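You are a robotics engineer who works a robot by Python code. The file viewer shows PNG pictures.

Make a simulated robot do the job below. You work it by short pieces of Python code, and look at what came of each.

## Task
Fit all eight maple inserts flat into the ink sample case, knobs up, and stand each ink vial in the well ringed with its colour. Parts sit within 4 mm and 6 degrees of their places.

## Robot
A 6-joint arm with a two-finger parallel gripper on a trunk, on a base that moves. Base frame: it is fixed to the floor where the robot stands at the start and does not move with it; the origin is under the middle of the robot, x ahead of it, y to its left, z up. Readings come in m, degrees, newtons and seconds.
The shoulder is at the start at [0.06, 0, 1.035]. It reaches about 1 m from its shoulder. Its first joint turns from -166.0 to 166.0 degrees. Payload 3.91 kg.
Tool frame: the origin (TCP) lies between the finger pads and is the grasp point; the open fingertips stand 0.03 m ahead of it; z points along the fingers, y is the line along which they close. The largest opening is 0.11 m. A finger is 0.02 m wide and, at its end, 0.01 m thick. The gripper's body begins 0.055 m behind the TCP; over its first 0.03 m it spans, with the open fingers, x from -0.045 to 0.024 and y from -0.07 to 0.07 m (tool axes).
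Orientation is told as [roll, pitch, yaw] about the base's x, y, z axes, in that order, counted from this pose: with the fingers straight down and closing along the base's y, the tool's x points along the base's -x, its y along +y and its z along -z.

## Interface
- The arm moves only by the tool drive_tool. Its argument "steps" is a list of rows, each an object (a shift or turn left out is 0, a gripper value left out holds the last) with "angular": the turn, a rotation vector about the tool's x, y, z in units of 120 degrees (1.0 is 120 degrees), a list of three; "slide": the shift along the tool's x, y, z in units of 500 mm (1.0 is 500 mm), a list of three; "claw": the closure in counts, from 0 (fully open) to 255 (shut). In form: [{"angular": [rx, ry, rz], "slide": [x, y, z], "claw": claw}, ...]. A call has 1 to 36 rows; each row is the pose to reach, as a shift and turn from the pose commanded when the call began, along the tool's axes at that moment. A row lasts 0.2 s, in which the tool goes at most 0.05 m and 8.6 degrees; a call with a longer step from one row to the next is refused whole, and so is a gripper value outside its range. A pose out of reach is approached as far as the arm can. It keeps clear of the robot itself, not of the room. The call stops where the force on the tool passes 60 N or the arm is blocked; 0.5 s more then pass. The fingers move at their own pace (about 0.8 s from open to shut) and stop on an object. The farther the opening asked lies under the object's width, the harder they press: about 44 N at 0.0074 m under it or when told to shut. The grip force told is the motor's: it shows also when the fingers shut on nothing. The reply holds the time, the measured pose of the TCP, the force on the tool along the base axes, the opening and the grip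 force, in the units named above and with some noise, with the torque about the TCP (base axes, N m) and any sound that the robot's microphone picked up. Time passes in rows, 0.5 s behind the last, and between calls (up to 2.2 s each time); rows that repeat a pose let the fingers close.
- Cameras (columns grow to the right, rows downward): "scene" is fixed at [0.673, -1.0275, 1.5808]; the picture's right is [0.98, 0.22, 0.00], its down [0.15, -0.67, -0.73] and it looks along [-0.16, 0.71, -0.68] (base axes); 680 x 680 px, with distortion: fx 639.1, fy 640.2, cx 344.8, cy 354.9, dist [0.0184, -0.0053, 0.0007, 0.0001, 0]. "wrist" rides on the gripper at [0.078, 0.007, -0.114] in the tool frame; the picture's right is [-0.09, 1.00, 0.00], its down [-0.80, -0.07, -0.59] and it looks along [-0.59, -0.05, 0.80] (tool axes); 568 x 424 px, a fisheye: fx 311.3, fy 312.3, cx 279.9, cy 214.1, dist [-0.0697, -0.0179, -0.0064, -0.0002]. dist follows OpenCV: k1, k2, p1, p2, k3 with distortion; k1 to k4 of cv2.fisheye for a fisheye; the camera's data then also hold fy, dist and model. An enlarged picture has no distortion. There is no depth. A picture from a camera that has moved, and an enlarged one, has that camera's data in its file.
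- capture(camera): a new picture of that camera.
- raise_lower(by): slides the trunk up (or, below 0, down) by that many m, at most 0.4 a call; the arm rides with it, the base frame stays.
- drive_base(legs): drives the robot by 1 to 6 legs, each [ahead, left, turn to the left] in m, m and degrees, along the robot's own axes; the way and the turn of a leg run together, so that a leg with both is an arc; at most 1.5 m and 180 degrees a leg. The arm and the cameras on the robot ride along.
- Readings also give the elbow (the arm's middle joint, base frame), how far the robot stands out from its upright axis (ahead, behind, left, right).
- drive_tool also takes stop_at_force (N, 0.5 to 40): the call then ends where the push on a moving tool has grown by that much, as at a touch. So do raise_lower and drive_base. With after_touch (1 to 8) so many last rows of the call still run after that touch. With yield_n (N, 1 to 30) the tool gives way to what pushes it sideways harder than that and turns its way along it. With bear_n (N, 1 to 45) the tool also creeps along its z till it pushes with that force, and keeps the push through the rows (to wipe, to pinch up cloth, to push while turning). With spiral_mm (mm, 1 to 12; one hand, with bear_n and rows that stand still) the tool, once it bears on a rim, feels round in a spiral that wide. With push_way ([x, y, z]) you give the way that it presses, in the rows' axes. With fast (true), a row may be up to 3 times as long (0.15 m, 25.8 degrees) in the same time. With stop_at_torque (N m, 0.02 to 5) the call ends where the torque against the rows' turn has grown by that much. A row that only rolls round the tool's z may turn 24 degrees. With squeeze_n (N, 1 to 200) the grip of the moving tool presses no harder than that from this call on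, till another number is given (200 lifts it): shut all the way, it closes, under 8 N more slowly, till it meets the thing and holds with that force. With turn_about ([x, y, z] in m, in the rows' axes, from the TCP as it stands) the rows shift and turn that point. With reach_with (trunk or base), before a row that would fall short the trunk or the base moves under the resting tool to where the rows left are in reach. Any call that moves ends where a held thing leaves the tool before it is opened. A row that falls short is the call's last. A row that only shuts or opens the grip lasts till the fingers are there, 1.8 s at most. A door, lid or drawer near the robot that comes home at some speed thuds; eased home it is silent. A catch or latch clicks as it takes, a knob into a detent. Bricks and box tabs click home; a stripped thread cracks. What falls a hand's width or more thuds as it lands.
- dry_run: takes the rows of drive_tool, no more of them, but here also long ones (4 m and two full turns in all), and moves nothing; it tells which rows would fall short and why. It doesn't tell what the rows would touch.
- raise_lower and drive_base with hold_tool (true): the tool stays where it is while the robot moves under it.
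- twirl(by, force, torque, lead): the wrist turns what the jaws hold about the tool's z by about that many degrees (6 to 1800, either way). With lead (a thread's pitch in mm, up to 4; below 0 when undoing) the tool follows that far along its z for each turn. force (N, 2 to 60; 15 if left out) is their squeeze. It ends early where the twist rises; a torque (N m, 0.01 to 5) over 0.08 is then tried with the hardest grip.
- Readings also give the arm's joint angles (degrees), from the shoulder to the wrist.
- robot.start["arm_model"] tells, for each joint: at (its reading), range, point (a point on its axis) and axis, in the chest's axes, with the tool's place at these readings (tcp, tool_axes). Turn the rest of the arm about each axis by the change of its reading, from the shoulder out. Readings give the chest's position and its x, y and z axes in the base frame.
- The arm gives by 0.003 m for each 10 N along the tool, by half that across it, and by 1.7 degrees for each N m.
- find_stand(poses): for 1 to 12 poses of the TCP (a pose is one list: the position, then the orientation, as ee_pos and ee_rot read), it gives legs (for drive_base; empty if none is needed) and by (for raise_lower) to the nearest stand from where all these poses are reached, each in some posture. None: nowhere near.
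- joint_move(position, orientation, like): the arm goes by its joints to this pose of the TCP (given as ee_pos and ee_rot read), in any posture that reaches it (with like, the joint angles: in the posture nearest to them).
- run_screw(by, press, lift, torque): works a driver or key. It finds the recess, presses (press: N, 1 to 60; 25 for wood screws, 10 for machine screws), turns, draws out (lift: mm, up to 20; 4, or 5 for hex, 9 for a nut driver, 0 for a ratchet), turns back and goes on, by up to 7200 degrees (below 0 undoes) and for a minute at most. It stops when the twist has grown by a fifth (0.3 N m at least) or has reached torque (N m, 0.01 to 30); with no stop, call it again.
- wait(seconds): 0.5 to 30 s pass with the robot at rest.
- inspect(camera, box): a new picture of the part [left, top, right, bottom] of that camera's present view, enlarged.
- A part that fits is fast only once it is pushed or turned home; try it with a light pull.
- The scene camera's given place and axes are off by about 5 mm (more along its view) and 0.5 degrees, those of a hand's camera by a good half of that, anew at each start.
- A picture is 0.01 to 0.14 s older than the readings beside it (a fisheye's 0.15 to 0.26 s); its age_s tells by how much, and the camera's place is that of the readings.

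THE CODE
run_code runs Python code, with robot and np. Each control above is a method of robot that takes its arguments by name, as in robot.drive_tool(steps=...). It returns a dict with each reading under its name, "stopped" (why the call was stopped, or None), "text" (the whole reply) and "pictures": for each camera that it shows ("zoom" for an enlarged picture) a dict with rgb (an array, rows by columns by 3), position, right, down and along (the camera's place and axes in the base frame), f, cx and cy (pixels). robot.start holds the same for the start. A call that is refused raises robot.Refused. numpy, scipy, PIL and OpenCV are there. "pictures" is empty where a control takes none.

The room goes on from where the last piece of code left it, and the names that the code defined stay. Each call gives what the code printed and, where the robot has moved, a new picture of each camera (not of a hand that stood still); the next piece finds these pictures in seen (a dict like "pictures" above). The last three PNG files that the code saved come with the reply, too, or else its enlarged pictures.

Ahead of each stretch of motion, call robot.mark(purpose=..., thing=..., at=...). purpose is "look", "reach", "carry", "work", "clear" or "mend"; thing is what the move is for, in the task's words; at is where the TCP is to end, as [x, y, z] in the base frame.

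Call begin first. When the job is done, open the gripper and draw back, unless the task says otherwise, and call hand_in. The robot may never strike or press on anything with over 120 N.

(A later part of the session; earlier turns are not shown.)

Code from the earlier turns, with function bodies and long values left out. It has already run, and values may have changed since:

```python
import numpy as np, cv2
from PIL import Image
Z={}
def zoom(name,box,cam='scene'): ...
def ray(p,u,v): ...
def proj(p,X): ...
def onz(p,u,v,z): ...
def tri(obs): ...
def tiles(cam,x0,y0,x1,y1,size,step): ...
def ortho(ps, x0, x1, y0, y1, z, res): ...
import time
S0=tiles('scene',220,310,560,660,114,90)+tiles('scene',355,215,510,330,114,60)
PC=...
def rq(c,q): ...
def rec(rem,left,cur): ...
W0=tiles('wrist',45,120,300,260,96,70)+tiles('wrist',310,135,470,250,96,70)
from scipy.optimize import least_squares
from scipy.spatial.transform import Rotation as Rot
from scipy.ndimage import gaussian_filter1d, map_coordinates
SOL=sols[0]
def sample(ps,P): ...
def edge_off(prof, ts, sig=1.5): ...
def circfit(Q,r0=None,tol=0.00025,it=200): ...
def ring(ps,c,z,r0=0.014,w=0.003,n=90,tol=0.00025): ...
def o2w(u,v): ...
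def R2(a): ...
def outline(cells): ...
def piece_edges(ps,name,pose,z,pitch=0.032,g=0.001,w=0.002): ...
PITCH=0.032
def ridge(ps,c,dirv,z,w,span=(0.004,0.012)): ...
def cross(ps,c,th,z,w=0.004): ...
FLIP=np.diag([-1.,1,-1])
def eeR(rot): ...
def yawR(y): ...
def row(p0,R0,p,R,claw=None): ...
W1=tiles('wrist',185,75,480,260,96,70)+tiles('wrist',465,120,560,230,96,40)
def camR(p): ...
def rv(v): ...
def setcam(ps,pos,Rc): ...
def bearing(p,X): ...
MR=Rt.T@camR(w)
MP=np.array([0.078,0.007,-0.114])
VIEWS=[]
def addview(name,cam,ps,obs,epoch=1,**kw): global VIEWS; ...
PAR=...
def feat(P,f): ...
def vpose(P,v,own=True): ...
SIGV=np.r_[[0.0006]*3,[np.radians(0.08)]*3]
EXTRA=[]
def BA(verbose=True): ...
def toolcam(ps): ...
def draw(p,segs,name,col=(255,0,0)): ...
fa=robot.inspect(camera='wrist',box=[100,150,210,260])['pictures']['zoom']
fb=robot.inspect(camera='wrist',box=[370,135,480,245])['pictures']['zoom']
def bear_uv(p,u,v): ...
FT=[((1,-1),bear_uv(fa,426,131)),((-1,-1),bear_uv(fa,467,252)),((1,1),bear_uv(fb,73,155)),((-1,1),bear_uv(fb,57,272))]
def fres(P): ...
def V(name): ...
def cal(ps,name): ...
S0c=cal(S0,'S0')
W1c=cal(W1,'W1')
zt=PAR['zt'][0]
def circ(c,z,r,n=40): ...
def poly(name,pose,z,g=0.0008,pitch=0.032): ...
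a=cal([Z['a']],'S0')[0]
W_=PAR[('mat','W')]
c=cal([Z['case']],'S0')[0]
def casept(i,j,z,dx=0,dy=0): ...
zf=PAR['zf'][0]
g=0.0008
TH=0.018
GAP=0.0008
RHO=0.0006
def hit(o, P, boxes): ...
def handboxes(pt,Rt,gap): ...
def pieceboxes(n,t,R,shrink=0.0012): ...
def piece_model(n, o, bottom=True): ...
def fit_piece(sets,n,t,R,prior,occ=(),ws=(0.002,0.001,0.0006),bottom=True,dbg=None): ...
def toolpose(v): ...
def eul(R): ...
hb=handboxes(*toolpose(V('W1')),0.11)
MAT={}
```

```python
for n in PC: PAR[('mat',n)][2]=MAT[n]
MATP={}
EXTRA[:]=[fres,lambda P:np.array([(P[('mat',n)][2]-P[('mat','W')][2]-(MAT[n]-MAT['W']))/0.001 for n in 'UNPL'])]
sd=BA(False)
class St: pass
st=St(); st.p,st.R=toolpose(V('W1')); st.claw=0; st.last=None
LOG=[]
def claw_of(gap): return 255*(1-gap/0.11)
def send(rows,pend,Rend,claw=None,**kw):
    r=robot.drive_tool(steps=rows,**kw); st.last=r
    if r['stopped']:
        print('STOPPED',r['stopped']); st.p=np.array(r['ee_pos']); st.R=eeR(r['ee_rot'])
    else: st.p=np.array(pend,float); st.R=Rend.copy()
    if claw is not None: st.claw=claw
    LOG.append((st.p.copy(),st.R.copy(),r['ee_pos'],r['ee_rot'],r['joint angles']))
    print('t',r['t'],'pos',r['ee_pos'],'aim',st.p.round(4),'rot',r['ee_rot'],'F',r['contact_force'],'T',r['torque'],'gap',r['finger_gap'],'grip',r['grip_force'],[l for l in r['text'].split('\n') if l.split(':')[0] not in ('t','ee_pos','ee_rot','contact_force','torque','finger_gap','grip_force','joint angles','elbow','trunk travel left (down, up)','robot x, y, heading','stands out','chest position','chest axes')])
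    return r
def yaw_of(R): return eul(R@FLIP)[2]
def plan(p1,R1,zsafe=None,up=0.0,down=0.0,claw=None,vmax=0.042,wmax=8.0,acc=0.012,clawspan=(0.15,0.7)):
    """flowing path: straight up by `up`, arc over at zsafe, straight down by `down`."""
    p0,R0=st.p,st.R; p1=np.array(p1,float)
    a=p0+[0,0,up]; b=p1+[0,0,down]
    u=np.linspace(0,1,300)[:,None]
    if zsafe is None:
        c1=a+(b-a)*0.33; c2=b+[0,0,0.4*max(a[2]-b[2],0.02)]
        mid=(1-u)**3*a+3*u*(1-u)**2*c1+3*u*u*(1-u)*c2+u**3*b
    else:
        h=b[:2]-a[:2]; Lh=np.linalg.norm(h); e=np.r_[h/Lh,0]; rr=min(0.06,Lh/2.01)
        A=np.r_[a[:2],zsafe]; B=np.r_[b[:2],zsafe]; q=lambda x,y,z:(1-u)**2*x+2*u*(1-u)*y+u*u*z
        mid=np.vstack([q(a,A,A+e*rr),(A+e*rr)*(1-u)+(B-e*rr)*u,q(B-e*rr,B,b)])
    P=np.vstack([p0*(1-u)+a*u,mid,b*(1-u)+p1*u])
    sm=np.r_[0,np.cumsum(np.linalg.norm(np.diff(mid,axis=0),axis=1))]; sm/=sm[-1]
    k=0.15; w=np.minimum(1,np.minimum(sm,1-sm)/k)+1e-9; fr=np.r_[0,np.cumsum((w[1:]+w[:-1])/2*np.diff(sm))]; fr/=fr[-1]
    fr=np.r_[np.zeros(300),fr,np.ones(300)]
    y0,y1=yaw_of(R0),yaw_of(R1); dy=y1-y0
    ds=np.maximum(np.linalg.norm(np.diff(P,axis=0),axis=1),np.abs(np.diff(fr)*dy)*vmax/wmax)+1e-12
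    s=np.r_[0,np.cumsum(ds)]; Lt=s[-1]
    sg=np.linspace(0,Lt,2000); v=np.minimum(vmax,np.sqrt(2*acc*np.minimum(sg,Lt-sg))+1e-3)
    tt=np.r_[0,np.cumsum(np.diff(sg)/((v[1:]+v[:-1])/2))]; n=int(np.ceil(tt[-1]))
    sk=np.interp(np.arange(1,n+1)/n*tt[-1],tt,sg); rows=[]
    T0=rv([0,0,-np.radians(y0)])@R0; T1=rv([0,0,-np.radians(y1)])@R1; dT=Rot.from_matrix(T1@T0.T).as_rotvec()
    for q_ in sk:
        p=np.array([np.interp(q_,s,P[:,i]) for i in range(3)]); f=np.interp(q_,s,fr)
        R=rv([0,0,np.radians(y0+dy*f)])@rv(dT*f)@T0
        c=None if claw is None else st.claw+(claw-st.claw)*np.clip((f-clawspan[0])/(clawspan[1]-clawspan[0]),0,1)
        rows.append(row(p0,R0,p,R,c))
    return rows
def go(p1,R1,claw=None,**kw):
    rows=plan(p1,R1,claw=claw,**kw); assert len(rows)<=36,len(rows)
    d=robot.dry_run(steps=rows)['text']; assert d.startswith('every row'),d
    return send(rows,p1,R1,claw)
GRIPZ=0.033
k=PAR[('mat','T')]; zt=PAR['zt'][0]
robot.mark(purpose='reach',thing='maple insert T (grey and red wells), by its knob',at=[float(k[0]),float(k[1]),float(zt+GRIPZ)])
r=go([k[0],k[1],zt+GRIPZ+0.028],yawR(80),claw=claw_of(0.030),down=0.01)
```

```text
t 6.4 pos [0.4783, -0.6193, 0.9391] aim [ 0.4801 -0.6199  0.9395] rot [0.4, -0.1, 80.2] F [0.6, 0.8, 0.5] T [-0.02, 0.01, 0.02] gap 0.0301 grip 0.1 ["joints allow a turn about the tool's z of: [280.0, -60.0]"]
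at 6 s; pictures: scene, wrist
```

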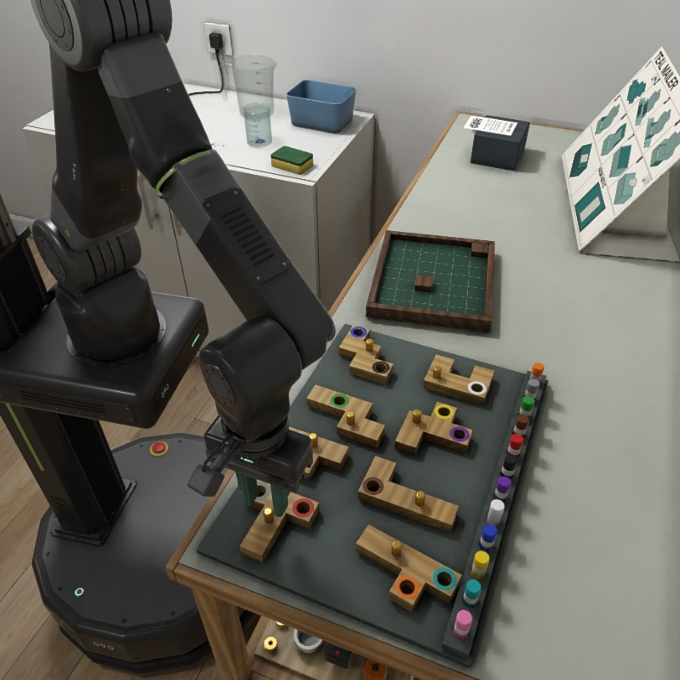

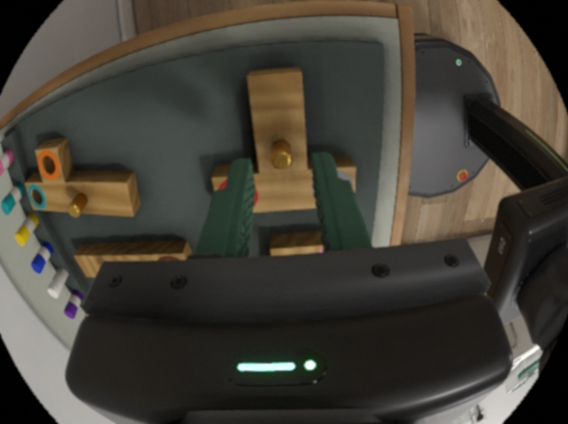

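```python
def caseT(P=None):
    P=P or PAR; k=P['case']; return np.r_[k[:2],P['zf'][0]],rv([0,0,k[2]])
def caseboxes():
    t,R=caseT(); B=[]; h=0.0075
    for c,hh in [((3,-0.2),(0.110,0.0065)),((3,7.2),(0.110,0.0065)),((-0.2,3.5),(0.0065,0.126)),((6.2,3.5),(0.0065,0.126)),((2.5,2.5),(0.0165,0.0165)),((5.5,6.5),(0.0165,0.0165))]:
        B.append((t+R@[c[0]*PITCH,c[1]*PITCH,h],R,[hh[0],hh[1],h]))
    return B
def meas_piece(ps,n,t,R,occ,w,bottom=False):
    o=np.array(ps[0]['position']); L,T,N,F=piece_model(n,R.T@(o-t),bottom)
    P=t+L@R.T; T=T@R.T; N=N@R.T; D=P-o; dist=np.linalg.norm(D,axis=1); D/=dist[:,None]
    M=np.cross(T,D); M/=np.linalg.norm(M,axis=1)[:,None]; M*=np.sign((M*N).sum(1))[:,None]
    ok=~hit(o,P+M*0.0002-D*0.0005,pieceboxes(n,t,R)+list(occ))
    if not ok.any(): return None
    L,P,M,F,dist=L[ok],P[ok],M[ok],F[ok],dist[ok]
    ww=np.where(F==0,min(w,0.0012),w); ts=np.linspace(-1,1,int(2*w/0.00008)+1)
    off,s=edge_off(sample(ps,P[:,None,:]+M[:,None,:]*(ww[:,None]*ts)[:,:,None]),ts,2); ok=(s>1.5)&(abs(off)<0.85); off=off*ww
    bias=np.where(F>0,RHO*(np.abs(M@R).sum(1)-1),0); Q=P+M*(off+bias)[:,None]
    d=Q-o; d/=np.linalg.norm(d,axis=1)[:,None]; M=M-d*(M*d).sum(1)[:,None]; M/=np.linalg.norm(M,axis=1)[:,None]
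    S=np.choose(F,[0.0001,0.00015,0.0003])*np.maximum(1,dist/ps[0]['f']/0.00015)**0.5
    return dict(L=L[ok],M=M[ok]@camR(ps[0]),S=S[ok],F=F[ok],Q=Q[ok]) if ok.any() else None
def meas_grid(ps,occ,w):
    o=np.array(ps[0]['position']); t,R=caseT(); L=[];T=[]
    for s in (0.25,0.5,0.75):
        for i in range(1,6):
            for j in range(7): L.append([i*PITCH,(j+s)*PITCH,0]);T.append([0,1,0])
        for j in range(1,7):
            for i in range(6): L.append([(i+s)*PITCH,j*PITCH,0]);T.append([1,0,0])
    L=np.array(L);T=np.array(T,float)@R.T; P=t+L@R.T; D=P-o; dist=np.linalg.norm(D,axis=1); D/=dist[:,None]
    M=np.cross(T,D); M/=np.linalg.norm(M,axis=1)[:,None]; occ=caseboxes()+list(occ)
    ok=~hit(o,P+M*0.0012-D*0.003,occ)&~hit(o,P-M*0.0012-D*0.003,occ)
    if not ok.any(): return None
    L,P,M,T,dist=L[ok],P[ok],M[ok],T[ok],dist[ok]
    ts=np.arange(-w-0.001,w+0.00101,0.0001)
    I=sample(ps,P[:,None,None,:]+M[:,None,None,:]*ts[None,:,None,None]+T[:,None,None,:]*np.array([-0.002,0,0.002])[None,None,:,None]).mean(2)
    bad=np.isnan(I).any(axis=(1,2)); I=np.nan_to_num(I); g=I.mean(2)
    a=gaussian_filter1d(g,2.5,axis=1,mode='nearest')-gaussian_filter1d(g,10,axis=1,mode='nearest')
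    i=np.argmax(a[:,8:-8],1)+8; r=np.arange(len(a)); off=ts[i]+0.0001*0.5*(a[r,i-1]-a[r,i+1])/(a[r,i-1]-2*a[r,i]+a[r,i+1]-1e-9)
    ok=~bad&(a[r,i]>3)&(abs(off)<w)&(I[r,i-8,1]>I[r,i-8,0]+4)&(I[r,i+8,1]>I[r,i+8,0]+4)&(g[r,i]>np.maximum(g[r,i-8],g[r,i+8])+6)
    Q=P+M*off[:,None]; d=Q-o; d/=np.linalg.norm(d,axis=1)[:,None]; M=M-d*(M*d).sum(1)[:,None]; M/=np.linalg.norm(M,axis=1)[:,None]
    return dict(L=L[ok],M=M[ok]@camR(ps[0]),S=np.full(ok.sum(),0.0001),F=np.full(ok.sum(),3),Q=Q[ok]) if ok.any() else None
def objT(key,P=None):
    P=P or PAR
    if key=='case': return caseT(P)
    k=P[key]; return np.r_[k[:2],P['zt'][0] if key[0]=='mat' else P['zc'][0]],rv([0,0,k[2]])
def rob(e,c): return np.sign(e)*c*np.sqrt(np.log1p((e/c)**2))*0.5
WHERE={n:'mat' for n in PC}
def look(name,cam='wrist',size=140,step=120,box=(10,0,560,260)):
    ps=[]
    for y in range(box[1],box[3]-size+step,step):
        for x in range(box[0],box[2]-size+step,step):
            xx=min(x,box[2]-size); yy=min(y,box[3]-size)
            ps.append(robot.inspect(camera=cam,box=[xx,yy,xx+size,yy+size])['pictures']['zoom'])
    return ps
def locate(name,ps,gap,held=None,ws=(0.003,0.0015,0.0008,0.0006),skip=(),extra_occ=()):
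    v=addview(name,'wrist',ps,[]); key=('v',name); PAR[key]=np.zeros(6)
    if hasattr(st,'bias'): PAR[key]=st.bias.copy()
    for w in ws:
        pc=cal(ps,name); pt,Rt=toolpose(v); occ=handboxes(pt,Rt,gap)+list(extra_occ)
        if held is not None: occ+=pieceboxes(held[0],pt+Rt@held[1],Rt@held[2],-0.002)
        ks=[(WHERE[n],n) for n in PC if WHERE[n] in('mat','in')]
        G=[]
        for k in ks:
            if k[1] in skip: continue
            t,R=objT(k)
            if np.linalg.norm(t-pt)>0.33: continue
            oc=occ+[b for k2 in ks if k2!=k and np.linalg.norm(objT(k2)[0]-t)<0.17 for b in pieceboxes(k2[1],*objT(k2))]
            g=meas_piece(pc,k[1],t,R,oc,w)
            if g is not None and k[0]=='in':
                m=g['F']==0; g={a:b[m] for a,b in g.items()} if m.any() else None
            if g: G.append((k,g))
        if np.linalg.norm(casept(3,3.5,0.9)-pt)<0.33:
            g=meas_grid(pc,occ+[b for k2 in ks if k2[0]=='in' for b in pieceboxes(k2[1],*objT(k2),-0.0008)],w)
            if g: G.append(('case',g))
        X=np.concatenate([objT(k)[0]+g['L']@objT(k)[1].T for k,g in G]); M=np.concatenate([g['M'] for k,g in G]); S=np.concatenate([g['S'] for k,g in G])
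        def raw(x):
            PAR[key]=x; pos,R=vpose(PAR,v); return (((X-pos)@R)*M).sum(1)
        s=least_squares(lambda x:np.r_[rob(raw(x)/S,max(1.5,w/0.0005)),x/(SIGV*3)],PAR[key].copy(),x_scale=0.001); raw(s.x)
    v['edges']=G; e=raw(s.x); i=0; info=''
    for k,g in G:
        ee=e[i:i+len(g['L'])]; i+=len(ee); info+=' %s n%d mad%.2f;'%(k if k=='case' else k[1],len(ee),np.median(abs(ee))*1e3)
    sd=np.sqrt(np.diag(np.linalg.inv(s.jac.T@s.jac))); pt,Rt=toolpose(v)
    print(name,'tool',(pt*1e3).round(2),eul(Rt@FLIP).round(2),'dev',(s.x*1e3).round(2),'sd',(sd*1e3).round(2),info)
    return cal(ps,name),pt,Rt
def showfit(name,pc,out,x0,x1,y0,y1,z,res=0.0004):
    im=ortho(pc,x0,x1,y0,y1,z,res); o=np.array(pc[0]['position']); v=V(name); pos,R=vpose(PAR,v)
    for k,g in v['edges']:
        t,Rk=objT(k); e=((((t+g['L']@Rk.T)-pos)@R)*g['M']).sum(1)
        for Q,ee in zip(g['Q'],e):
            q=o+(Q-o)*(z-o[2])/(Q[2]-o[2]); cv2.circle(im,(int(round((q[0]-x0)/res)),int(round((y1-q[1])/res))),1,(0,255,0) if abs(ee)<0.0003 else (255,0,0),-1)
    Image.fromarray(im).save(out+'.png')
t=time.time(); A1=look('A1'); print(len(A1),time.time()-t)
pc,pt,Rt=locate('A1',A1,0.030); print(time.time()-t)
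showfit('A1',pc,'a',0.40,0.76,-0.72,-0.48,zt)
```

```text
10 10.651779174804688
A1 tool [ 479.57 -619.76  938.66] [ 0.27 -0.2  79.88] dev [ 1.37 -0.17 -0.8   0.62 -1.73 -1.69] sd [0.15 0.47 0.44 3.14 1.98 1.73]  T n47 mad0.20; Y n127 mad0.07;
11.016607761383057
at 6 s; pictures: a.png
```

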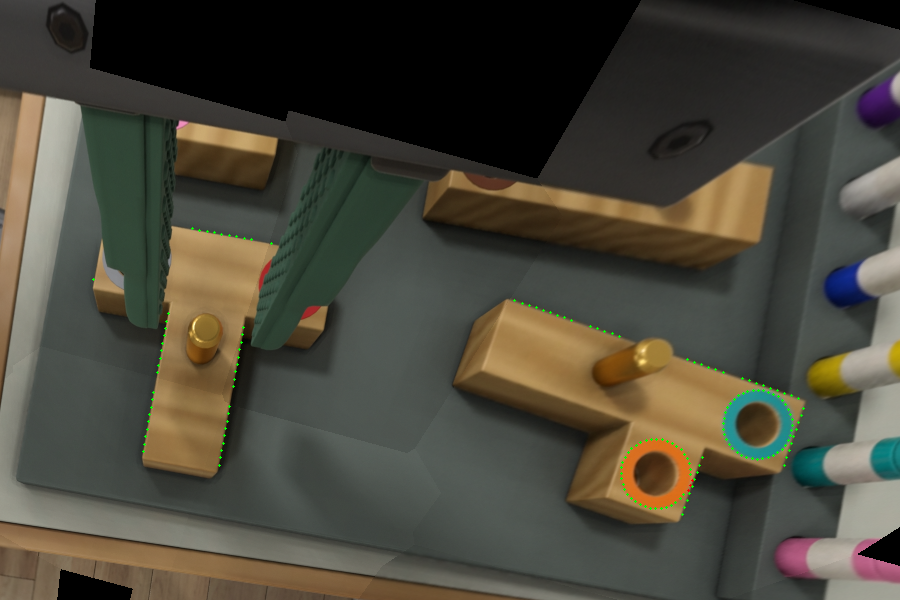

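```python
print(eul(toolpose(V('W1'))[1]@FLIP), eul(V('A1')['R']@MR.T@FLIP), st.last['joint angles'])
def H(p,R): M=np.eye(4); M[:3,:3]=R; M[:3,3]=p; return M
st.chain=np.eye(4); st.cid=0
V('A1')['chain']=(0,st.chain.copy())
_send=send
def send(rows,pend,Rend,claw=None,**kw):
    rel=np.linalg.inv(H(st.p,st.R))@H(pend,Rend)
    r=_send(rows,pend,Rend,claw,**kw)
    if r['stopped']: st.cid+=1; st.chain=np.eye(4)
    else: st.chain=st.chain@rel
    return r
def line_rows(p1,R1,n,claw=None):
    p1=np.array(p1,float); d=Rot.from_matrix(R1@st.R.T).as_rotvec(); rows=[]
    for k in range(1,n+1):
        u=k/n; f=u*u*(3-2*u); g=min(1,u*2); p=st.p+(p1-st.p)*[g,g,f]
        rows.append(row(st.p,st.R,p,rv(d*g)@st.R,claw))
    return rows
st.p=pt.copy(); st.R=eeR([0.27,-0.15,79.95])
k=PAR[('mat','T')]; p1=np.array([k[0],k[1],zt+GRIPZ]); R1=yawR(80)
rows=line_rows(p1,R1,3); rows+=[dict(rows[-1]),dict(rows[-1],claw=255)]
r=send(rows,p1,R1,255)
```

```text
[ 0.06004087 -0.14800507 -0.12584692] [ 0.36184743 -0.1494401  79.97958698] [31.5, 37.8, 0.0, 90.0, -0.1, 52.5, -111.5]
t 8.0 pos [0.4782, -0.6201, 0.9114] aim [ 0.4801 -0.6199  0.9115] rot [0.0, 0.1, 80.2] F [0.3, 0.1, 0.0] T [0.03, 0.04, -0.02] gap 0.0115 grip 44.2 ['mean force: [-0.18, 0.0, -0.34]', "joints allow a turn about the tool's z of: [280.0, -60.0]"]
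at 8 s; pictures: scene, wrist
```

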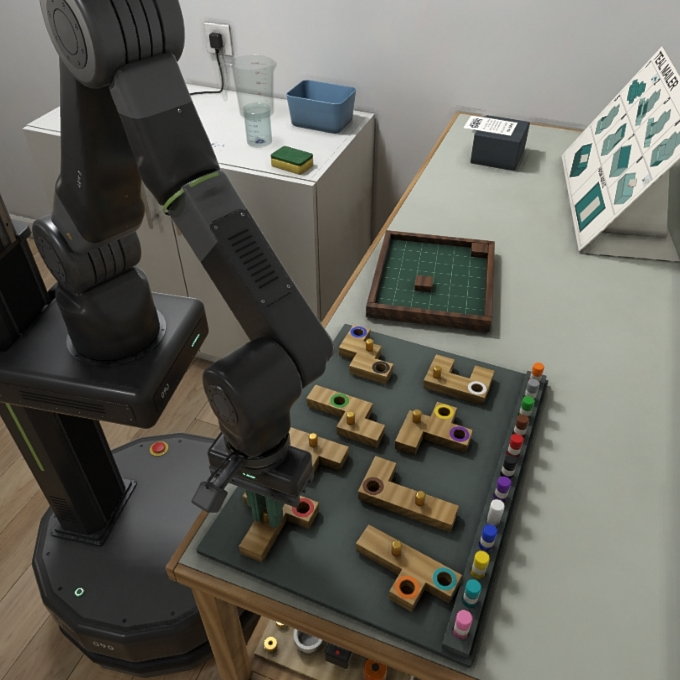

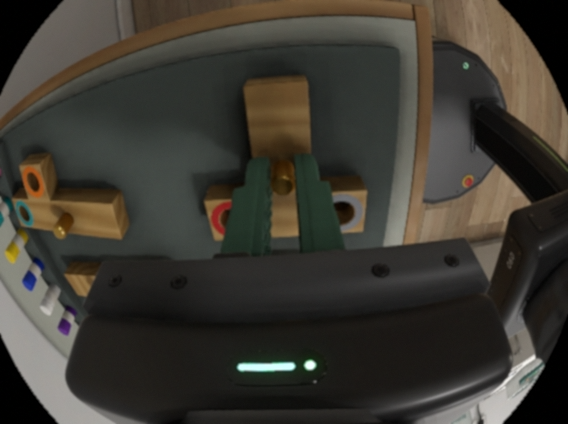

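```python
def scene_tiles(X,rad,size=114):
    sc=cal([robot.start['pictures']['scene']],'S0')[0]
    uv=proj(sc,np.array(X)+np.array([[a,b,0] for a in(-rad,rad) for b in(-rad,rad)])); lo=uv.min(0); hi=uv.max(0); out=[]
    nx,ny=np.maximum(1,np.ceil((hi-lo-10)/(size-10))).astype(int)
    for cy in (np.linspace(lo[1],hi[1]-size,ny) if ny>1 else [(lo[1]+hi[1]-size)/2]):
        for cx in (np.linspace(lo[0],hi[0]-size,nx) if nx>1 else [(lo[0]+hi[0]-size)/2]):
            x=int(np.clip(cx,0,680-size)); y=int(np.clip(cy,0,680-size))
            out.append(robot.inspect(camera='scene',box=[x,y,x+size,y+size])['pictures']['zoom'])
    return cal(out,'S0')
A2=look('A2'); WHERE['T']='hand'
t0,R0p=objT(('mat','T'))
HP=(st.R.T@(t0-st.p),st.R.T@R0p); print(HP[0])
tc=toolcam(A2)
ht,hR,sd,info=fit_piece([tc],'T',HP[0],HP[1],np.r_[.003,.003,.002,.005,.005,.05],handboxes(np.zeros(3),np.eye(3),0.0115),ws=(0.003,0.0015,0.0008,0.0006),bottom=True)
print(ht*1e3,eul(HP[1].T@hR),sd*1e3,info)
ss=scene_tiles(t0,0.05)
t1,R1,sd,info=fit_piece([ss],'T',t0,R0p,np.r_[.003,.003,.0003,.002,.002,.05],handboxes(st.p,st.R,0.0115),ws=(0.003,0.0015,0.0008,0.0006),bottom=True)
print((t1-t0)*1e3,eul(R1@R0p.T),sd*1e3,info)
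Image.fromarray(ss[0]['rgb']).save('b.png')
p=robot.inspect(camera='wrist',box=[185,60,385,260])['pictures']['zoom']
q=setcam([p],hR.T@(tc[0]['position']-ht),hR.T@camR(tc[0]))[0]
draw(q,poly('T',np.zeros(3),0)+poly('T',np.zeros(3),-TH)+[circ([0,0],0,0.006)],'a')
```

```text
[0.    0.    0.033]
[-0.45785255 -0.06558375 33.52451368] [-0.14913653  0.07577199 -0.05521618] [0.10542014 0.07231337 0.20748496 2.54544006 4.14572423 1.55933373] v0/R n28 med0.04 mad0.06; v0/T n44 med-0.08 mad0.08; v0/B n17 med-0.03 mad0.03;
[-0.59716771  0.12586001  0.00721359] [-0.01516022 -0.01925102 -0.24090626] [0.10112458 0.20293697 0.29468732 1.97556216 1.95124812 2.31617856] v0/R n13 med0.00 mad0.03; v0/T n10 med-0.05 mad0.05; v0/B n45 med-0.07 mad0.10;
at 8 s; pictures: b.png, a.png
```

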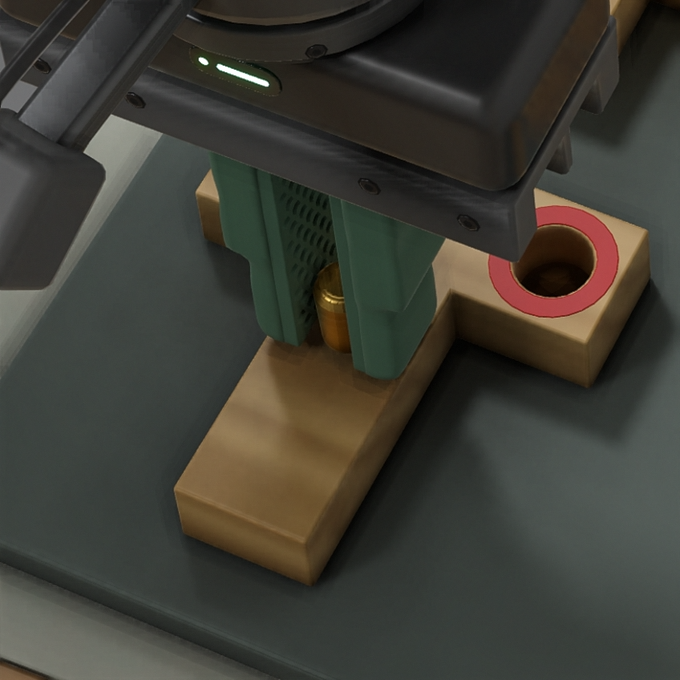

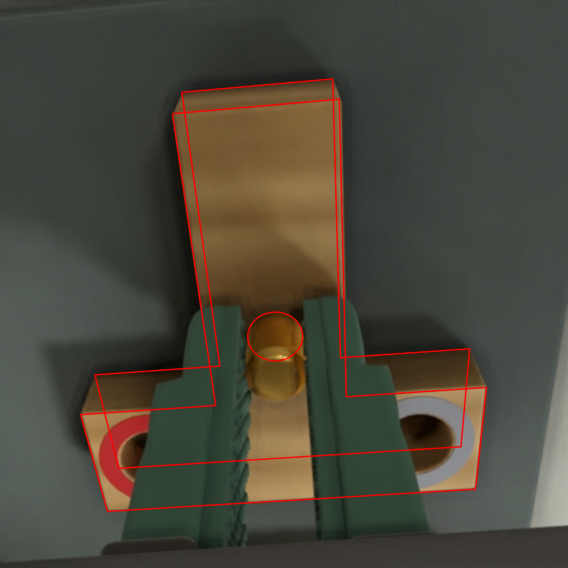

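```python
PAR['zc']=PAR['zf']+0.018
EXTRA.append(lambda P:(P['zc']-P['zf']-0.018)/0.0003)
def target(n):
    q,k,_=SOL[n]; return casept(k[0]+.5,k[1]+.5,PAR['zf'][0]+TH),rv([0,0,PAR['case'][2]+q*np.pi/2])
def tool_for(n,ht,hR,dz=0,level=True):
    t,R=target(n); Rt=R@hR.T
    if level: Rt=yawR(yaw_of(Rt))
    return t+[0,0,dz]-Rt@ht,Rt
HELD=('T',ht,hR)
HOV=0.023
p1,R1=tool_for('T',ht,hR,HOV); print(p1,yaw_of(R1))
robot.mark(purpose='carry',thing='maple insert T into the ink sample case',at=list(map(float,p1-[0,0,HOV])))
r=go(p1,R1,zsafe=0.985,up=0.035,down=0.02)
```

```text
[ 0.66307959 -0.01563514  0.93915291] 2.495269544580898
t 13.2 pos [0.6599, -0.0152, 0.9379] aim [ 0.6631 -0.0156  0.9392] rot [-0.4, 0.0, 2.6] F [0.2, 0.4, -0.4] T [0.0, 0.02, 0.03] gap 0.0115 grip 44.2 ["joints allow a turn about the tool's z of: [140.0, -200.0]"]
at 13 s; pictures: scene, wrist
```

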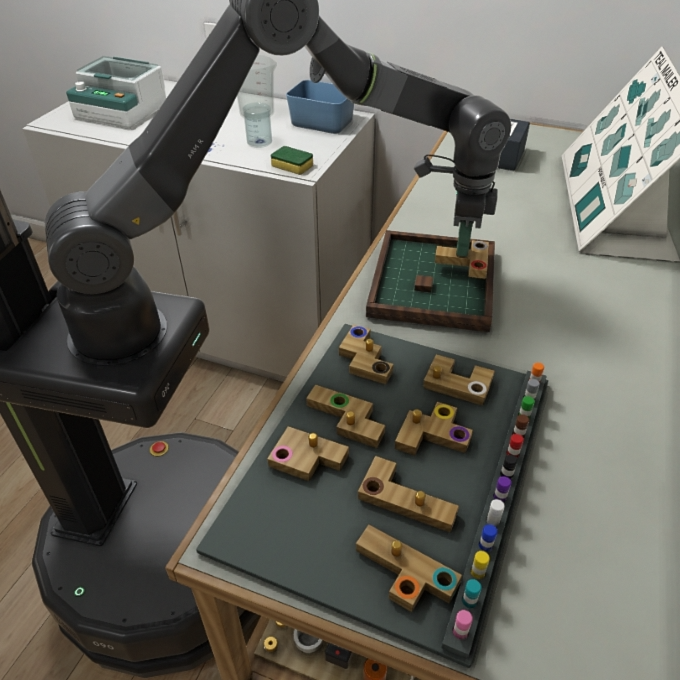

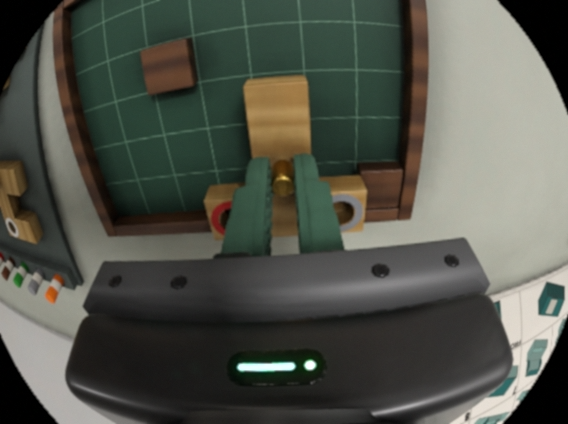

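```python
def inhand(ps,held,gap=0.0115):
    n=held[0]
    ht,hR,sd,info=fit_piece([toolcam(ps)],n,held[1],held[2],np.r_[.003,.003,.002,.01,.01,.05],handboxes(np.zeros(3),np.eye(3),gap),ws=(0.003,0.0015,0.0008,0.0006),bottom=True)
    print('inhand',(ht*1e3).round(2),eul(held[2].T@hR).round(2),(sd*1e3).round(2),info)
    return (n,ht,hR)
def err(n,t,R,tag):
    tt,RR=target(n); Rc=caseT()[1]
    print(tag,'error in case axes mm',(Rc.T@(t-tt)*1e3).round(2),'rot',eul(Rc.T@R@RR.T@Rc).round(2))
A3=look('A3'); HELD=inhand(A3,HELD)
pc,pt,Rt=locate('A3',A3,0.0115,HELD,ws=(0.005,0.003,0.0015,0.0008,0.0006),skip='WUNFPLY'); V('A3')['chain']=(st.cid,st.chain.copy())
err('T',pt+Rt@HELD[1],Rt@HELD[2],'wrist')
ss=scene_tiles(pt+Rt@HELD[1],0.05)
t1,R1,sd,info=fit_piece([ss],'T',pt+Rt@HELD[1],Rt@HELD[2],np.r_[.003,.003,.001,.005,.005,.05],handboxes(pt,Rt,0.0115),ws=(0.003,0.0015,0.0008,0.0006),bottom=True)
err('T',t1,R1,'scene'); print(sd*1e3,info)
showfit('A3',pc,'a',0.48,0.76,-0.2,0.1,PAR['zf'][0])
print(st.last['text'])
```

```text
inhand [-0.48 -0.02 33.15] [-0.55 -0.08 -0.12] [0.11 0.06 0.25 2.74 5.68 1.37] v0/R n28 med0.07 mad0.08; v0/T n44 med-0.09 mad0.09; v0/B n17 med-0.03 mad0.03;
A3 tool [660.35 -16.28 938.22] [-0.39 -0.17  2.4 ] dev [ 1.34 -0.68  1.75  1.69  0.92 -0.75] sd [0.1  0.11 0.11 1.2  1.15 0.36]  case n148 mad0.06;
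wrist error in case axes mm [-2.62 -0.73 22.44] rot [-0.39  0.52 -0.22]
scene error in case axes mm [-2.34 -3.1  23.22] rot [-0.44 -0.02 -0.19]
[0.0377892  0.90282399 0.60067161 1.19710176 1.68664525 1.15723473] v0/R n80 med0.00 mad0.05; v0/T n55 med-0.06 mad0.08; v0/B n38 med-0.04 mad0.09;
t: 13.2
ee_pos: [0.6599, -0.0152, 0.9379]
ee_rot: [-0.4, 0.0, 2.6]
contact_force: [0.2, 0.4, -0.4]
torque: [0.0, 0.02, 0.03]
finger_gap: 0.0115
grip_force: 44.2
joint angles: [-34.2, 53.3, 0.0, 60.2, -0.3, 66.6, 31.8]
elbow: [0.363, -0.137, 1.3323]
joints allow a turn about the tool's z of: [140.0, -200.0]
trunk travel left (down, up): [-0.45, 0.09]
robot x, y, heading: [0.0443, -0.3182, -0.0]
stands out: [0.665, 0.28, 0.407, 0.28]
chest position: [0.0464, -0.3131, 1.0358]
chest axes: [[1.0, 0.002, -0.0015], [-0.002, 1.0, -0.0012], [0.0015, 0.0012, 1.0]]
at 13 s; pictures: a.png
```

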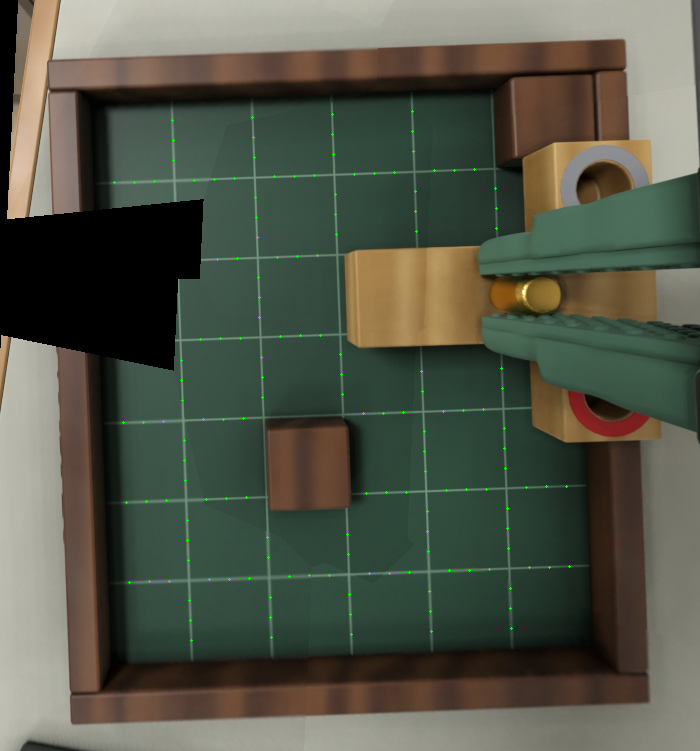

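```python
PAR['pitch']=np.array([0.032])
def edge_res(P):
    out=[]
    for v in VIEWS:
        if not v.get('edges'): continue
        pos,R=vpose(P,v)
        for k,g in v['edges']:
            t,Rk=objT(k,P); out.append(rob((((t+g['L']@Rk.T-pos)@R)*g['M']).sum(1)/g['S'],2))
    return np.concatenate(out)
EXTRA+= [edge_res,lambda P:(P['pitch']-0.032)/1e-6]
SIGV=np.r_[[0.0008]*3,[np.radians(0.1)]*3]
def scene_edges():
    S0c=cal(S0,'S0'); G=[]
    for n in PC:
        k=('mat',n); g=meas_piece(S0c,n,*objT(k),[],0.0008)
        G.append((k,g))
    G.append(('case',meas_grid(S0c,[],0.0008))); V('S0')['edges']=G
def wrist_edges(name,ps,gap):
    pc=cal(ps,name); occ=handboxes(*toolpose(V(name)),gap); G=[]
    for n in PC:
        k=('mat',n); g=meas_piece(pc,n,*objT(k),occ,0.0008)
        if g: G.append((k,g))
    g=meas_grid(pc,occ,0.001)
    if g: G.append(('case',g))
    V(name)['edges']=G
sd=BA(False); scene_edges(); wrist_edges('W0',W0,0.11); wrist_edges('W1',W1,0.11); sd=BA()
for v in VIEWS:
    pos,R=vpose(PAR,v); s=''
    for k,g in v.get('edges',[]):
        t,Rk=objT(k); e=(((t+g['L']@Rk.T-pos)@R)*g['M']).sum(1); s+=' %s n%d %.2f/%.2f'%(k[1] if k!='case' else k,len(e),np.median(e)*1e3,np.median(abs(e))*1e3)
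    print(v['name'],s,(PAR.get(('v',v['name']),np.zeros(0))*1e3).round(2))
def fused(name,ps,held,ss,gap=0.0115):
    pc=cal(ps,name); pt,Rt=toolpose(V(name)); n=held[0]; ss=cal(ss,'S0'); hb=handboxes(pt,Rt,gap)
    hb=hb+[b for m in PC if WHERE[m]=='in' for b in pieceboxes(m,*objT(('in',m)))[-1:]]
    t1,R1,sd,info=fit_piece([pc,ss],n,pt+Rt@held[1],Rt@held[2],np.r_[.003,.003,.002,.01,.01,.05],hb,ws=(0.002,0.0012,0.0008,0.0006),bottom=True)
    err(n,t1,R1,'fused'); print('   ',(sd*1e3).round(2),info)
    return t1,R1,pt,Rt
HELD=inhand(A3,HELD); pt,Rt=toolpose(V('A3')); err('T',pt+Rt@HELD[1],Rt@HELD[2],'wrist')
t1,R1,pt,Rt=fused('A3',A3,HELD,ss); print(Rt.T@(t1-pt)*1e3,eul(Rt@FLIP))
```

```text
scene [-0.81 -0.06 -3.91 -1.01 -0.51  8.68] +- [1.88 1.03 1.08 0.24 0.28 2.14]
mount [-0.16 -1.48  0.96  2.15 -0.43  2.68] +- [0.49 0.27 0.96 0.96 1.04 1.55]
odo [-1.05 -2.64  0.02] +- [1.06 1.22 1.85]
zt [878.64] +- [1.03]
zf [864.77] +- [1.03]
zc [882.77] +- [1.07]
pitch [32.] +- [0.]
case [ 523.41 -165.12   38.05] +- [0.69 0.51 1.43]
S0 37 rms 0.111 max 0.230 []
W0 19 rms 0.108 max 0.226 [-0.   -0.05 -1.44  0.24 -1.14 -0.28]
W1 14 rms 0.117 max 0.183 [-0.55  0.37  0.58 -1.31  0.96  0.39]
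S0  W n127 -0.03/0.08 U n94 0.06/0.07 N n94 -0.00/0.06 F n129 0.03/0.06 P n80 0.09/0.09 L n89 -0.00/0.05 T n134 -0.03/0.05 Y n129 -0.02/0.06 case n181 -0.00/0.06 []
W0  W n138 -0.00/0.09 U n16 -0.06/0.06 N n6 -0.08/0.08 F n24 0.04/0.08 P n77 -0.07/0.09 L n1 -0.01/0.01 T n129 0.05/0.09 Y n46 -0.10/0.13 case n76 -0.02/0.04 [-0.   -0.05 -1.44  0.24 -1.14 -0.28]
W1  W n97 0.02/0.13 U n5 -0.06/0.06 N n93 -0.00/0.12 F n127 0.00/0.10 P n85 0.04/0.05 L n94 0.01/0.07 T n134 0.02/0.08 Y n147 -0.07/0.18 case n186 -0.00/0.07 [-0.55  0.37  0.58 -1.31  0.96  0.39]
A1  T n47 -0.22/0.22 Y n127 0.03/0.06 [ 0.58  0.13 -0.65  0.46 -0.48 -0.4 ]
A3  case n148 0.01/0.06 [-0.01 -0.46  1.59  1.05  0.78  0.11]
inhand [-0.32 -0.03 32.75] [-0.24  0.02  0.01] [0.11 0.06 0.25 2.6  5.7  1.3 ] v0/R n29 med0.07 mad0.08; v0/T n44 med-0.10 mad0.10; v0/B n17 med-0.02 mad0.02;
wrist error in case axes mm [-2.42 -0.48 22.53] rot [-0.41  0.76 -0.23]
fused error in case axes mm [-2.15 -0.6  21.54] rot [-0.34 -0.06 -0.17]
    [0.03 0.05 0.06 1.02 1.66 0.92] v0/R n29 med-0.01 mad0.06; v0/T n44 med-0.22 mad0.22; v0/B n17 med-0.17 mad0.17; v1/R n80 med0.02 mad0.05; v1/T n54 med-0.17 mad0.17; v1/B n38 med-0.09 mad0.09;
[-0.58082118 -0.14357171 33.74928142] [-0.42236959 -0.17972054  2.45362741]
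at 13 s; pictures: none, as the robot has not moved
```

```python
def lower(n,t1,R1,pt,Rt,press=0.0006,off=(0,0),tiltgain=1.0):
    tt,RR=target(n); tt=tt+caseT()[1]@np.r_[off,0]
    d=Rot.from_matrix(RR@R1.T).as_rotvec(); d[:2]*=tiltgain; Q=rv(d)
    p1=tt-[0,0,press]+Q@(pt-t1); Rn=Q@Rt
    st.p,st.R=pt.copy(),Rt.copy(); dz=pt[2]-p1[2]
    zs=[0.0005,0.0015]+list(np.linspace(0.0015,dz,6)[1:])
    rows=[row(st.p,st.R,np.r_[pt[:2]+(p1-pt)[:2]*min(1,0.8*(i+1)),pt[2]-z],rv(d*min(1,0.8*(i+1)))@Rt) for i,z in enumerate(zs)]
    r=send(rows,p1,Rn,stop_at_force=7)
    return r
r=lower('T',t1,R1,pt,Rt)
HELD=('T',Rt.T@(t1-pt),Rt.T@R1)
def check(name,held,ss=None):
    ps=look(name); pc,pt,Rt=locate(name,ps,0.0115,held,ws=(0.004,0.002,0.001,0.0006),skip=[n for n in PC if WHERE[n]=='mat']); V(name)['chain']=(st.cid,st.chain.copy())
    print('   tool - aim mm',((pt-st.p)*1e3).round(2),eul(Rt@st.R.T).round(2))
    ss=scene_tiles(pt+Rt@held[1]+Rt@held[2]@np.r_[np.mean(PC[held[0]]['cells'],0)*PITCH,0],0.055)
    return fused(name,ps,held,ss)
t1,R1,pt,Rt=check('A4',HELD)
```

```text
t 15.1 pos [0.6621, -0.0158, 0.9155] aim [ 0.6612 -0.0156  0.9159] rot [0.1, 0.2, 3.2] F [0.4, 0.4, -0.3] T [0.01, 0.03, 0.04] gap 0.0115 grip 43.6 ["joints allow a turn about the tool's z of: [140.0, -200.0]"]
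A4 tool [662.14 -16.42 916.12] [ 0.07 -0.02  2.95] dev [-1.84 -1.53  1.47 -0.25  1.59 -0.2 ] sd [0.08 0.08 0.11 1.16 1.09 0.35]  case n144 mad0.06;
   tool - aim mm [ 0.97 -0.83  0.2 ] [0.15 0.11 0.33]
fused error in case axes mm [ 0.61 -0.67  0.32] rot [-0.01  0.14  0.25]
    [0.03 0.05 0.06 1.01 1.69 0.9 ] v0/R n29 med0.10 mad0.11; v0/T n44 med-0.07 mad0.07; v0/B n17 med-0.04 mad0.04; v1/R n79 med0.00 mad0.04; v1/T n55 med-0.07 mad0.08; v1/B n38 med0.08 mad0.12;
at 15 s; pictures: scene, wrist, 142_zoom.png, 143_zoom.png, 144_zoom.png
```

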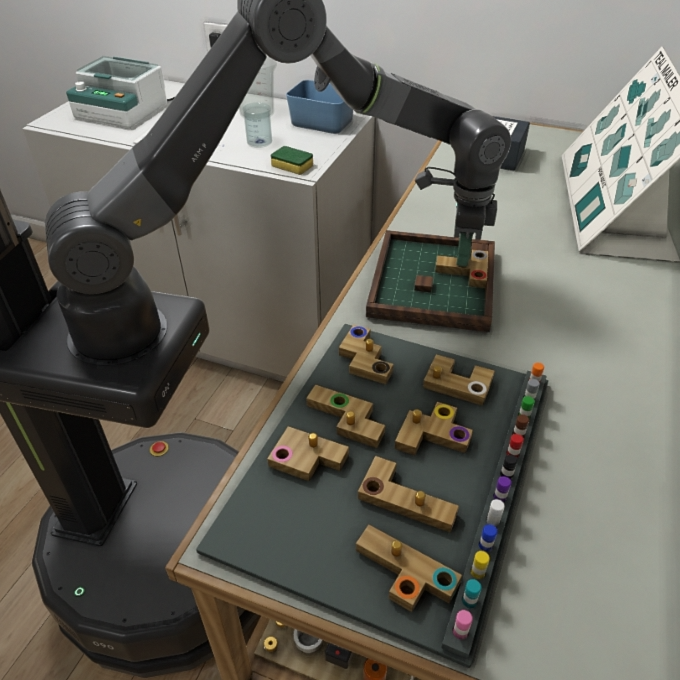

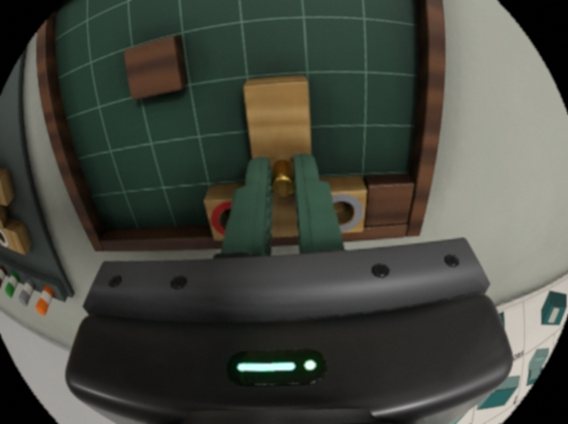

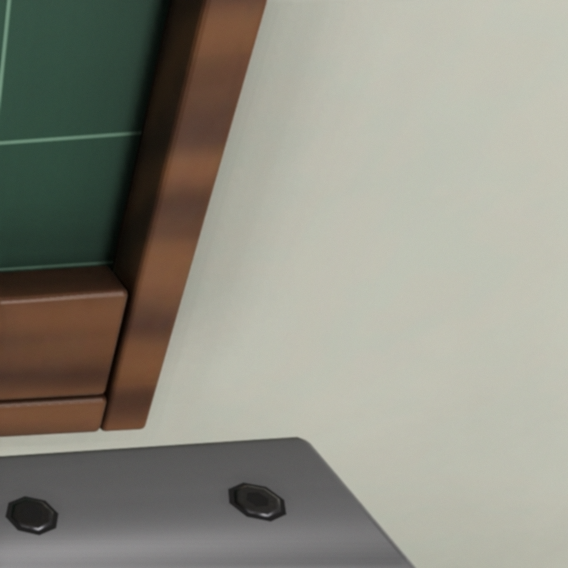

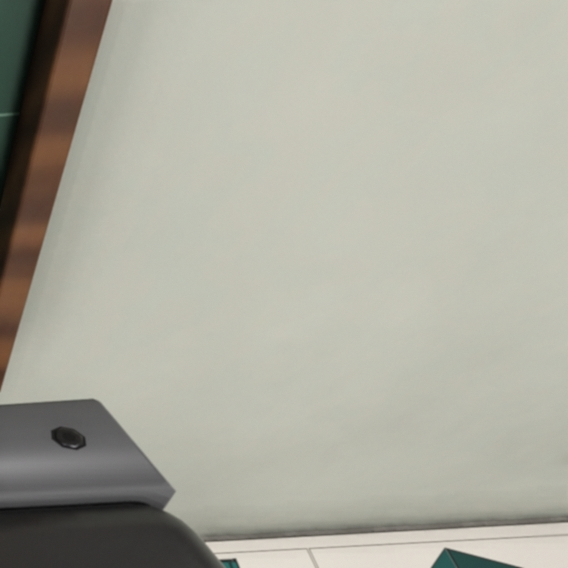

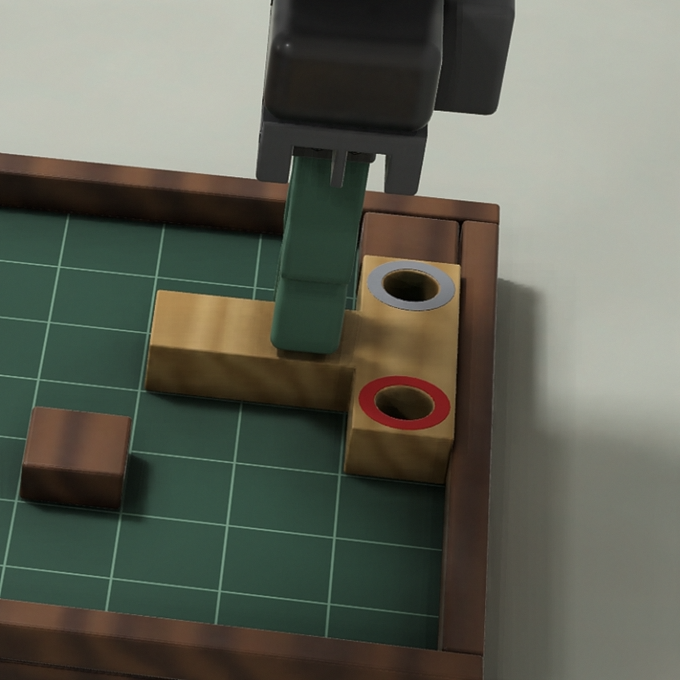

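```python
def settle(n,t1,R1,pt,Rt,off=(0,0),press=0.0004,gain=1.0):
    tt,RR=target(n); tt=tt+caseT()[1]@np.r_[off,0]
    d=Rot.from_matrix(RR@R1.T).as_rotvec()*[0,0,gain]; Q=rv(d)
    p1=tt-[0,0,press]+Q@(pt-t1); p1[:2]=pt[:2]+gain*(p1-pt)[:2]; Rn=Q@Rt
    st.p,st.R=pt.copy(),Rt.copy(); print('settle',((p1-pt)*1e3).round(2),np.degrees(d).round(2))
    rows=[row(st.p,st.R,np.r_[p1[:2],pt[2]],Rn),row(st.p,st.R,p1,Rn)]
    return send(rows,p1,Rn)
print(st.last['joint angles'],st.last['chest position'],st.last['chest axes'])
r=settle('T',t1,R1,pt,Rt,off=(0.4,0))
print(st.last['joint angles'],st.last['chest position'],st.last['chest axes'])
t1,R1,pt,Rt=check('A5',HELD)
Image.fromarray(np.zeros((8,8,3),np.uint8)).save('a.png')
```

```text
[-34.0, 55.2, 0.0, 60.3, 0.2, 64.5, 30.8] [0.0463, -0.313, 1.0358] [[1.0, 0.002, -0.0014], [-0.002, 1.0, -0.0013], [0.0014, 0.0013, 1.0]]
settle [399.07  15.86  -0.72] [ 0.   -0.   -0.25]
Traceback (most recent call last):
  File "code24", line 10, in <module>
    r=settle('T',t1,R1,pt,Rt,off=(0.4,0))
  File "code24", line 8, in settle
    return send(rows,p1,Rn)
  File "code18", line 9, in send
    r=_send(rows,pend,Rend,claw,**kw)
  File "code16", line 11, in send
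    r=robot.drive_tool(steps=rows,**kw); st.last=r
Refused: row 1 steps farther than a row can; nothing moved
at 15 s; pictures: scene, wrist
```

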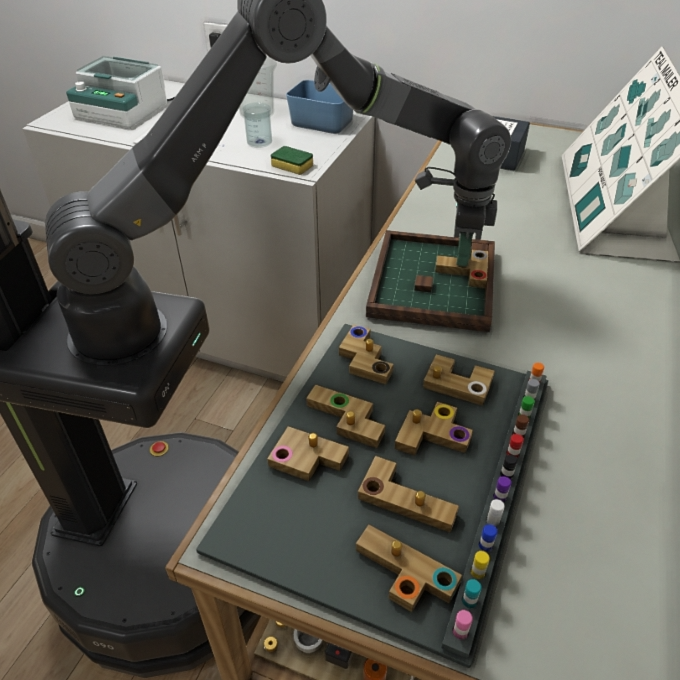

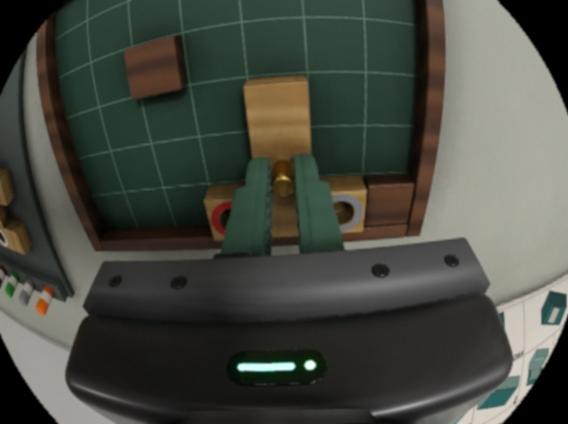

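```python
def settle(n,t1,R1,pt,Rt,off_mm=(0,0),press=0.0004,gain=1.0):
    tt,RR=target(n); tt=tt+caseT()[1]@np.r_[off_mm,0]*1e-3
    d=Rot.from_matrix(RR@R1.T).as_rotvec()*[0,0,gain]; Q=rv(d)
    p1=tt-[0,0,press]+Q@(pt-t1); p1[:2]=pt[:2]+gain*(p1-pt)[:2]; Rn=Q@Rt
    assert np.linalg.norm(p1-pt)<0.003 and abs(d[2])<0.03
    st.p,st.R=pt.copy(),Rt.copy(); print('settle',((p1-pt)*1e3).round(2),np.degrees(d).round(2))
    rows=[row(st.p,st.R,np.r_[p1[:2],pt[2]],Rn),row(st.p,st.R,p1,Rn)]
    return send(rows,p1,Rn)
r=settle('T',t1,R1,pt,Rt,off_mm=(0.4,0))
print(st.last['joint angles'],st.last['chest position'],st.last['chest axes'])
t1,R1,pt,Rt=check('A5',HELD)
def blank(): Image.fromarray(np.zeros((8,8,3),np.uint8)).save('none.png')
blank()
```

```text
settle [-0.24  0.66 -0.72] [ 0.   -0.   -0.25]
t 15.7 pos [0.6616, -0.0146, 0.915] aim [ 0.6619 -0.0158  0.9154] rot [0.1, 0.3, 2.7] F [-0.4, -0.3, 0.5] T [-0.03, 0.0, -0.02] gap 0.0115 grip 44.1 ["joints allow a turn about the tool's z of: [140.0, -200.0]"]
[-34.1, 55.2, 0.0, 60.2, 0.1, 64.6, 31.4] [0.0464, -0.3131, 1.0358] [[1.0, 0.0019, -0.0015], [-0.0019, 1.0, -0.0012], [0.0015, 0.0012, 1.0]]
A5 tool [661.14 -16.27 916.49] [0.01 0.01 2.46] dev [-1.31 -2.21  1.48  1.39  0.42 -1.61] sd [0.08 0.08 0.11 1.17 1.09 0.35]  case n143 mad0.06;
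   tool - aim mm [-0.75 -0.51  1.1 ] [-0.06  0.03 -0.25]
fused error in case axes mm [-0.13 -0.55  0.35] rot [-0.07  0.09 -0.21]
    [0.03 0.05 0.06 1.03 1.67 0.94] v0/R n28 med0.01 mad0.07; v0/T n44 med-0.16 mad0.16; v0/B n17 med-0.14 mad0.14; v1/R n79 med0.01 mad0.05; v1/T n54 med-0.19 mad0.19; v1/B n38 med0.04 mad0.11;
at 16 s; pictures: scene, wrist, none.png
```

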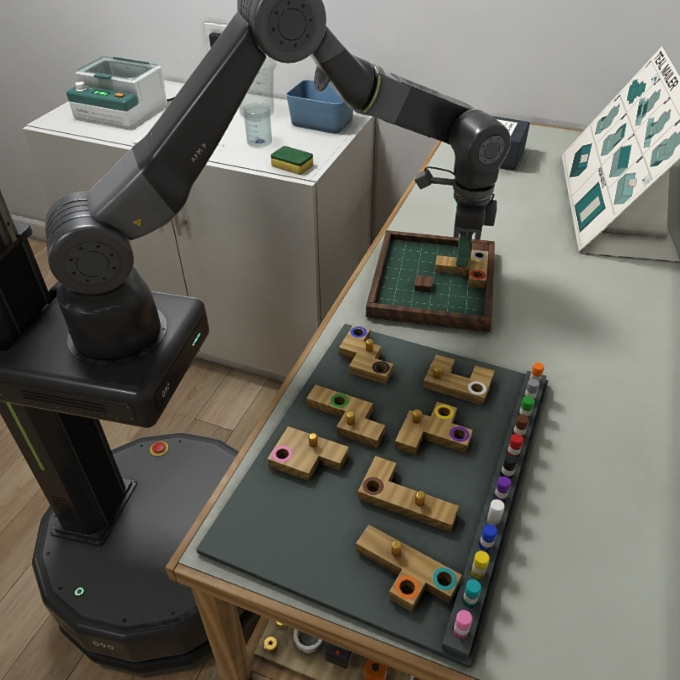

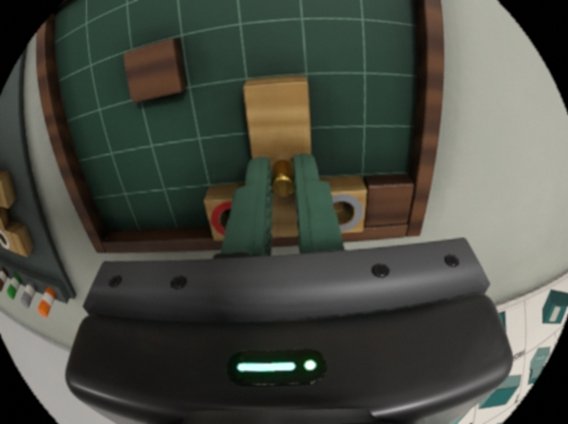

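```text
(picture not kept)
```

```python
print({k:v.get('age_s') for k,v in seen.items()})
r=robot.wait(seconds=0.5); print(r['text'])
t1,R1,pt,Rt=check('A6',HELD); blank()
```

```text
{'scene': 0.088, 'wrist': 0.16}
t: 16.2
ee_pos: [0.6616, -0.0146, 0.915]
ee_rot: [0.1, 0.3, 2.7]
contact_force: [-0.5, 0.4, -0.7]
mean force: [0.02, -0.1, -0.44]
torque: [0.02, -0.01, 0.02]
finger_gap: 0.0115
grip_force: 43.8
joint angles: [-34.1, 55.2, 0.0, 60.2, 0.1, 64.6, 31.4]
elbow: [0.3703, -0.1326, 1.3193]
trunk travel left (down, up): [-0.45, 0.09]
robot x, y, heading: [0.0443, -0.3182, -0.0]
stands out: [0.668, 0.28, 0.408, 0.28]
chest position: [0.0464, -0.3131, 1.0358]
chest axes: [[1.0, 0.002, -0.0015], [-0.002, 1.0, -0.0012], [0.0015, 0.0013, 1.0]]
A6 tool [661.73 -15.97 915.77] [0.02 0.02 2.45] dev [-0.82 -1.87  0.75  1.76  0.47 -1.52] sd [0.08 0.08 0.11 1.16 1.09 0.35]  case n143 mad0.06;
   tool - aim mm [-0.17 -0.2   0.37] [-0.05  0.04 -0.25]
fused error in case axes mm [ 0.22 -0.23 -0.01] rot [-0.04  0.08 -0.23]
    [0.03 0.05 0.06 1.   1.65 0.89] v0/R n29 med0.10 mad0.11; v0/T n44 med-0.06 mad0.06; v0/B n17 med-0.03 mad0.03; v1/R n80 med0.00 mad0.05; v1/T n55 med-0.02 mad0.08; v1/B n38 med0.09 mad0.15;
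at 16 s; pictures: scene, wrist, none.png
```

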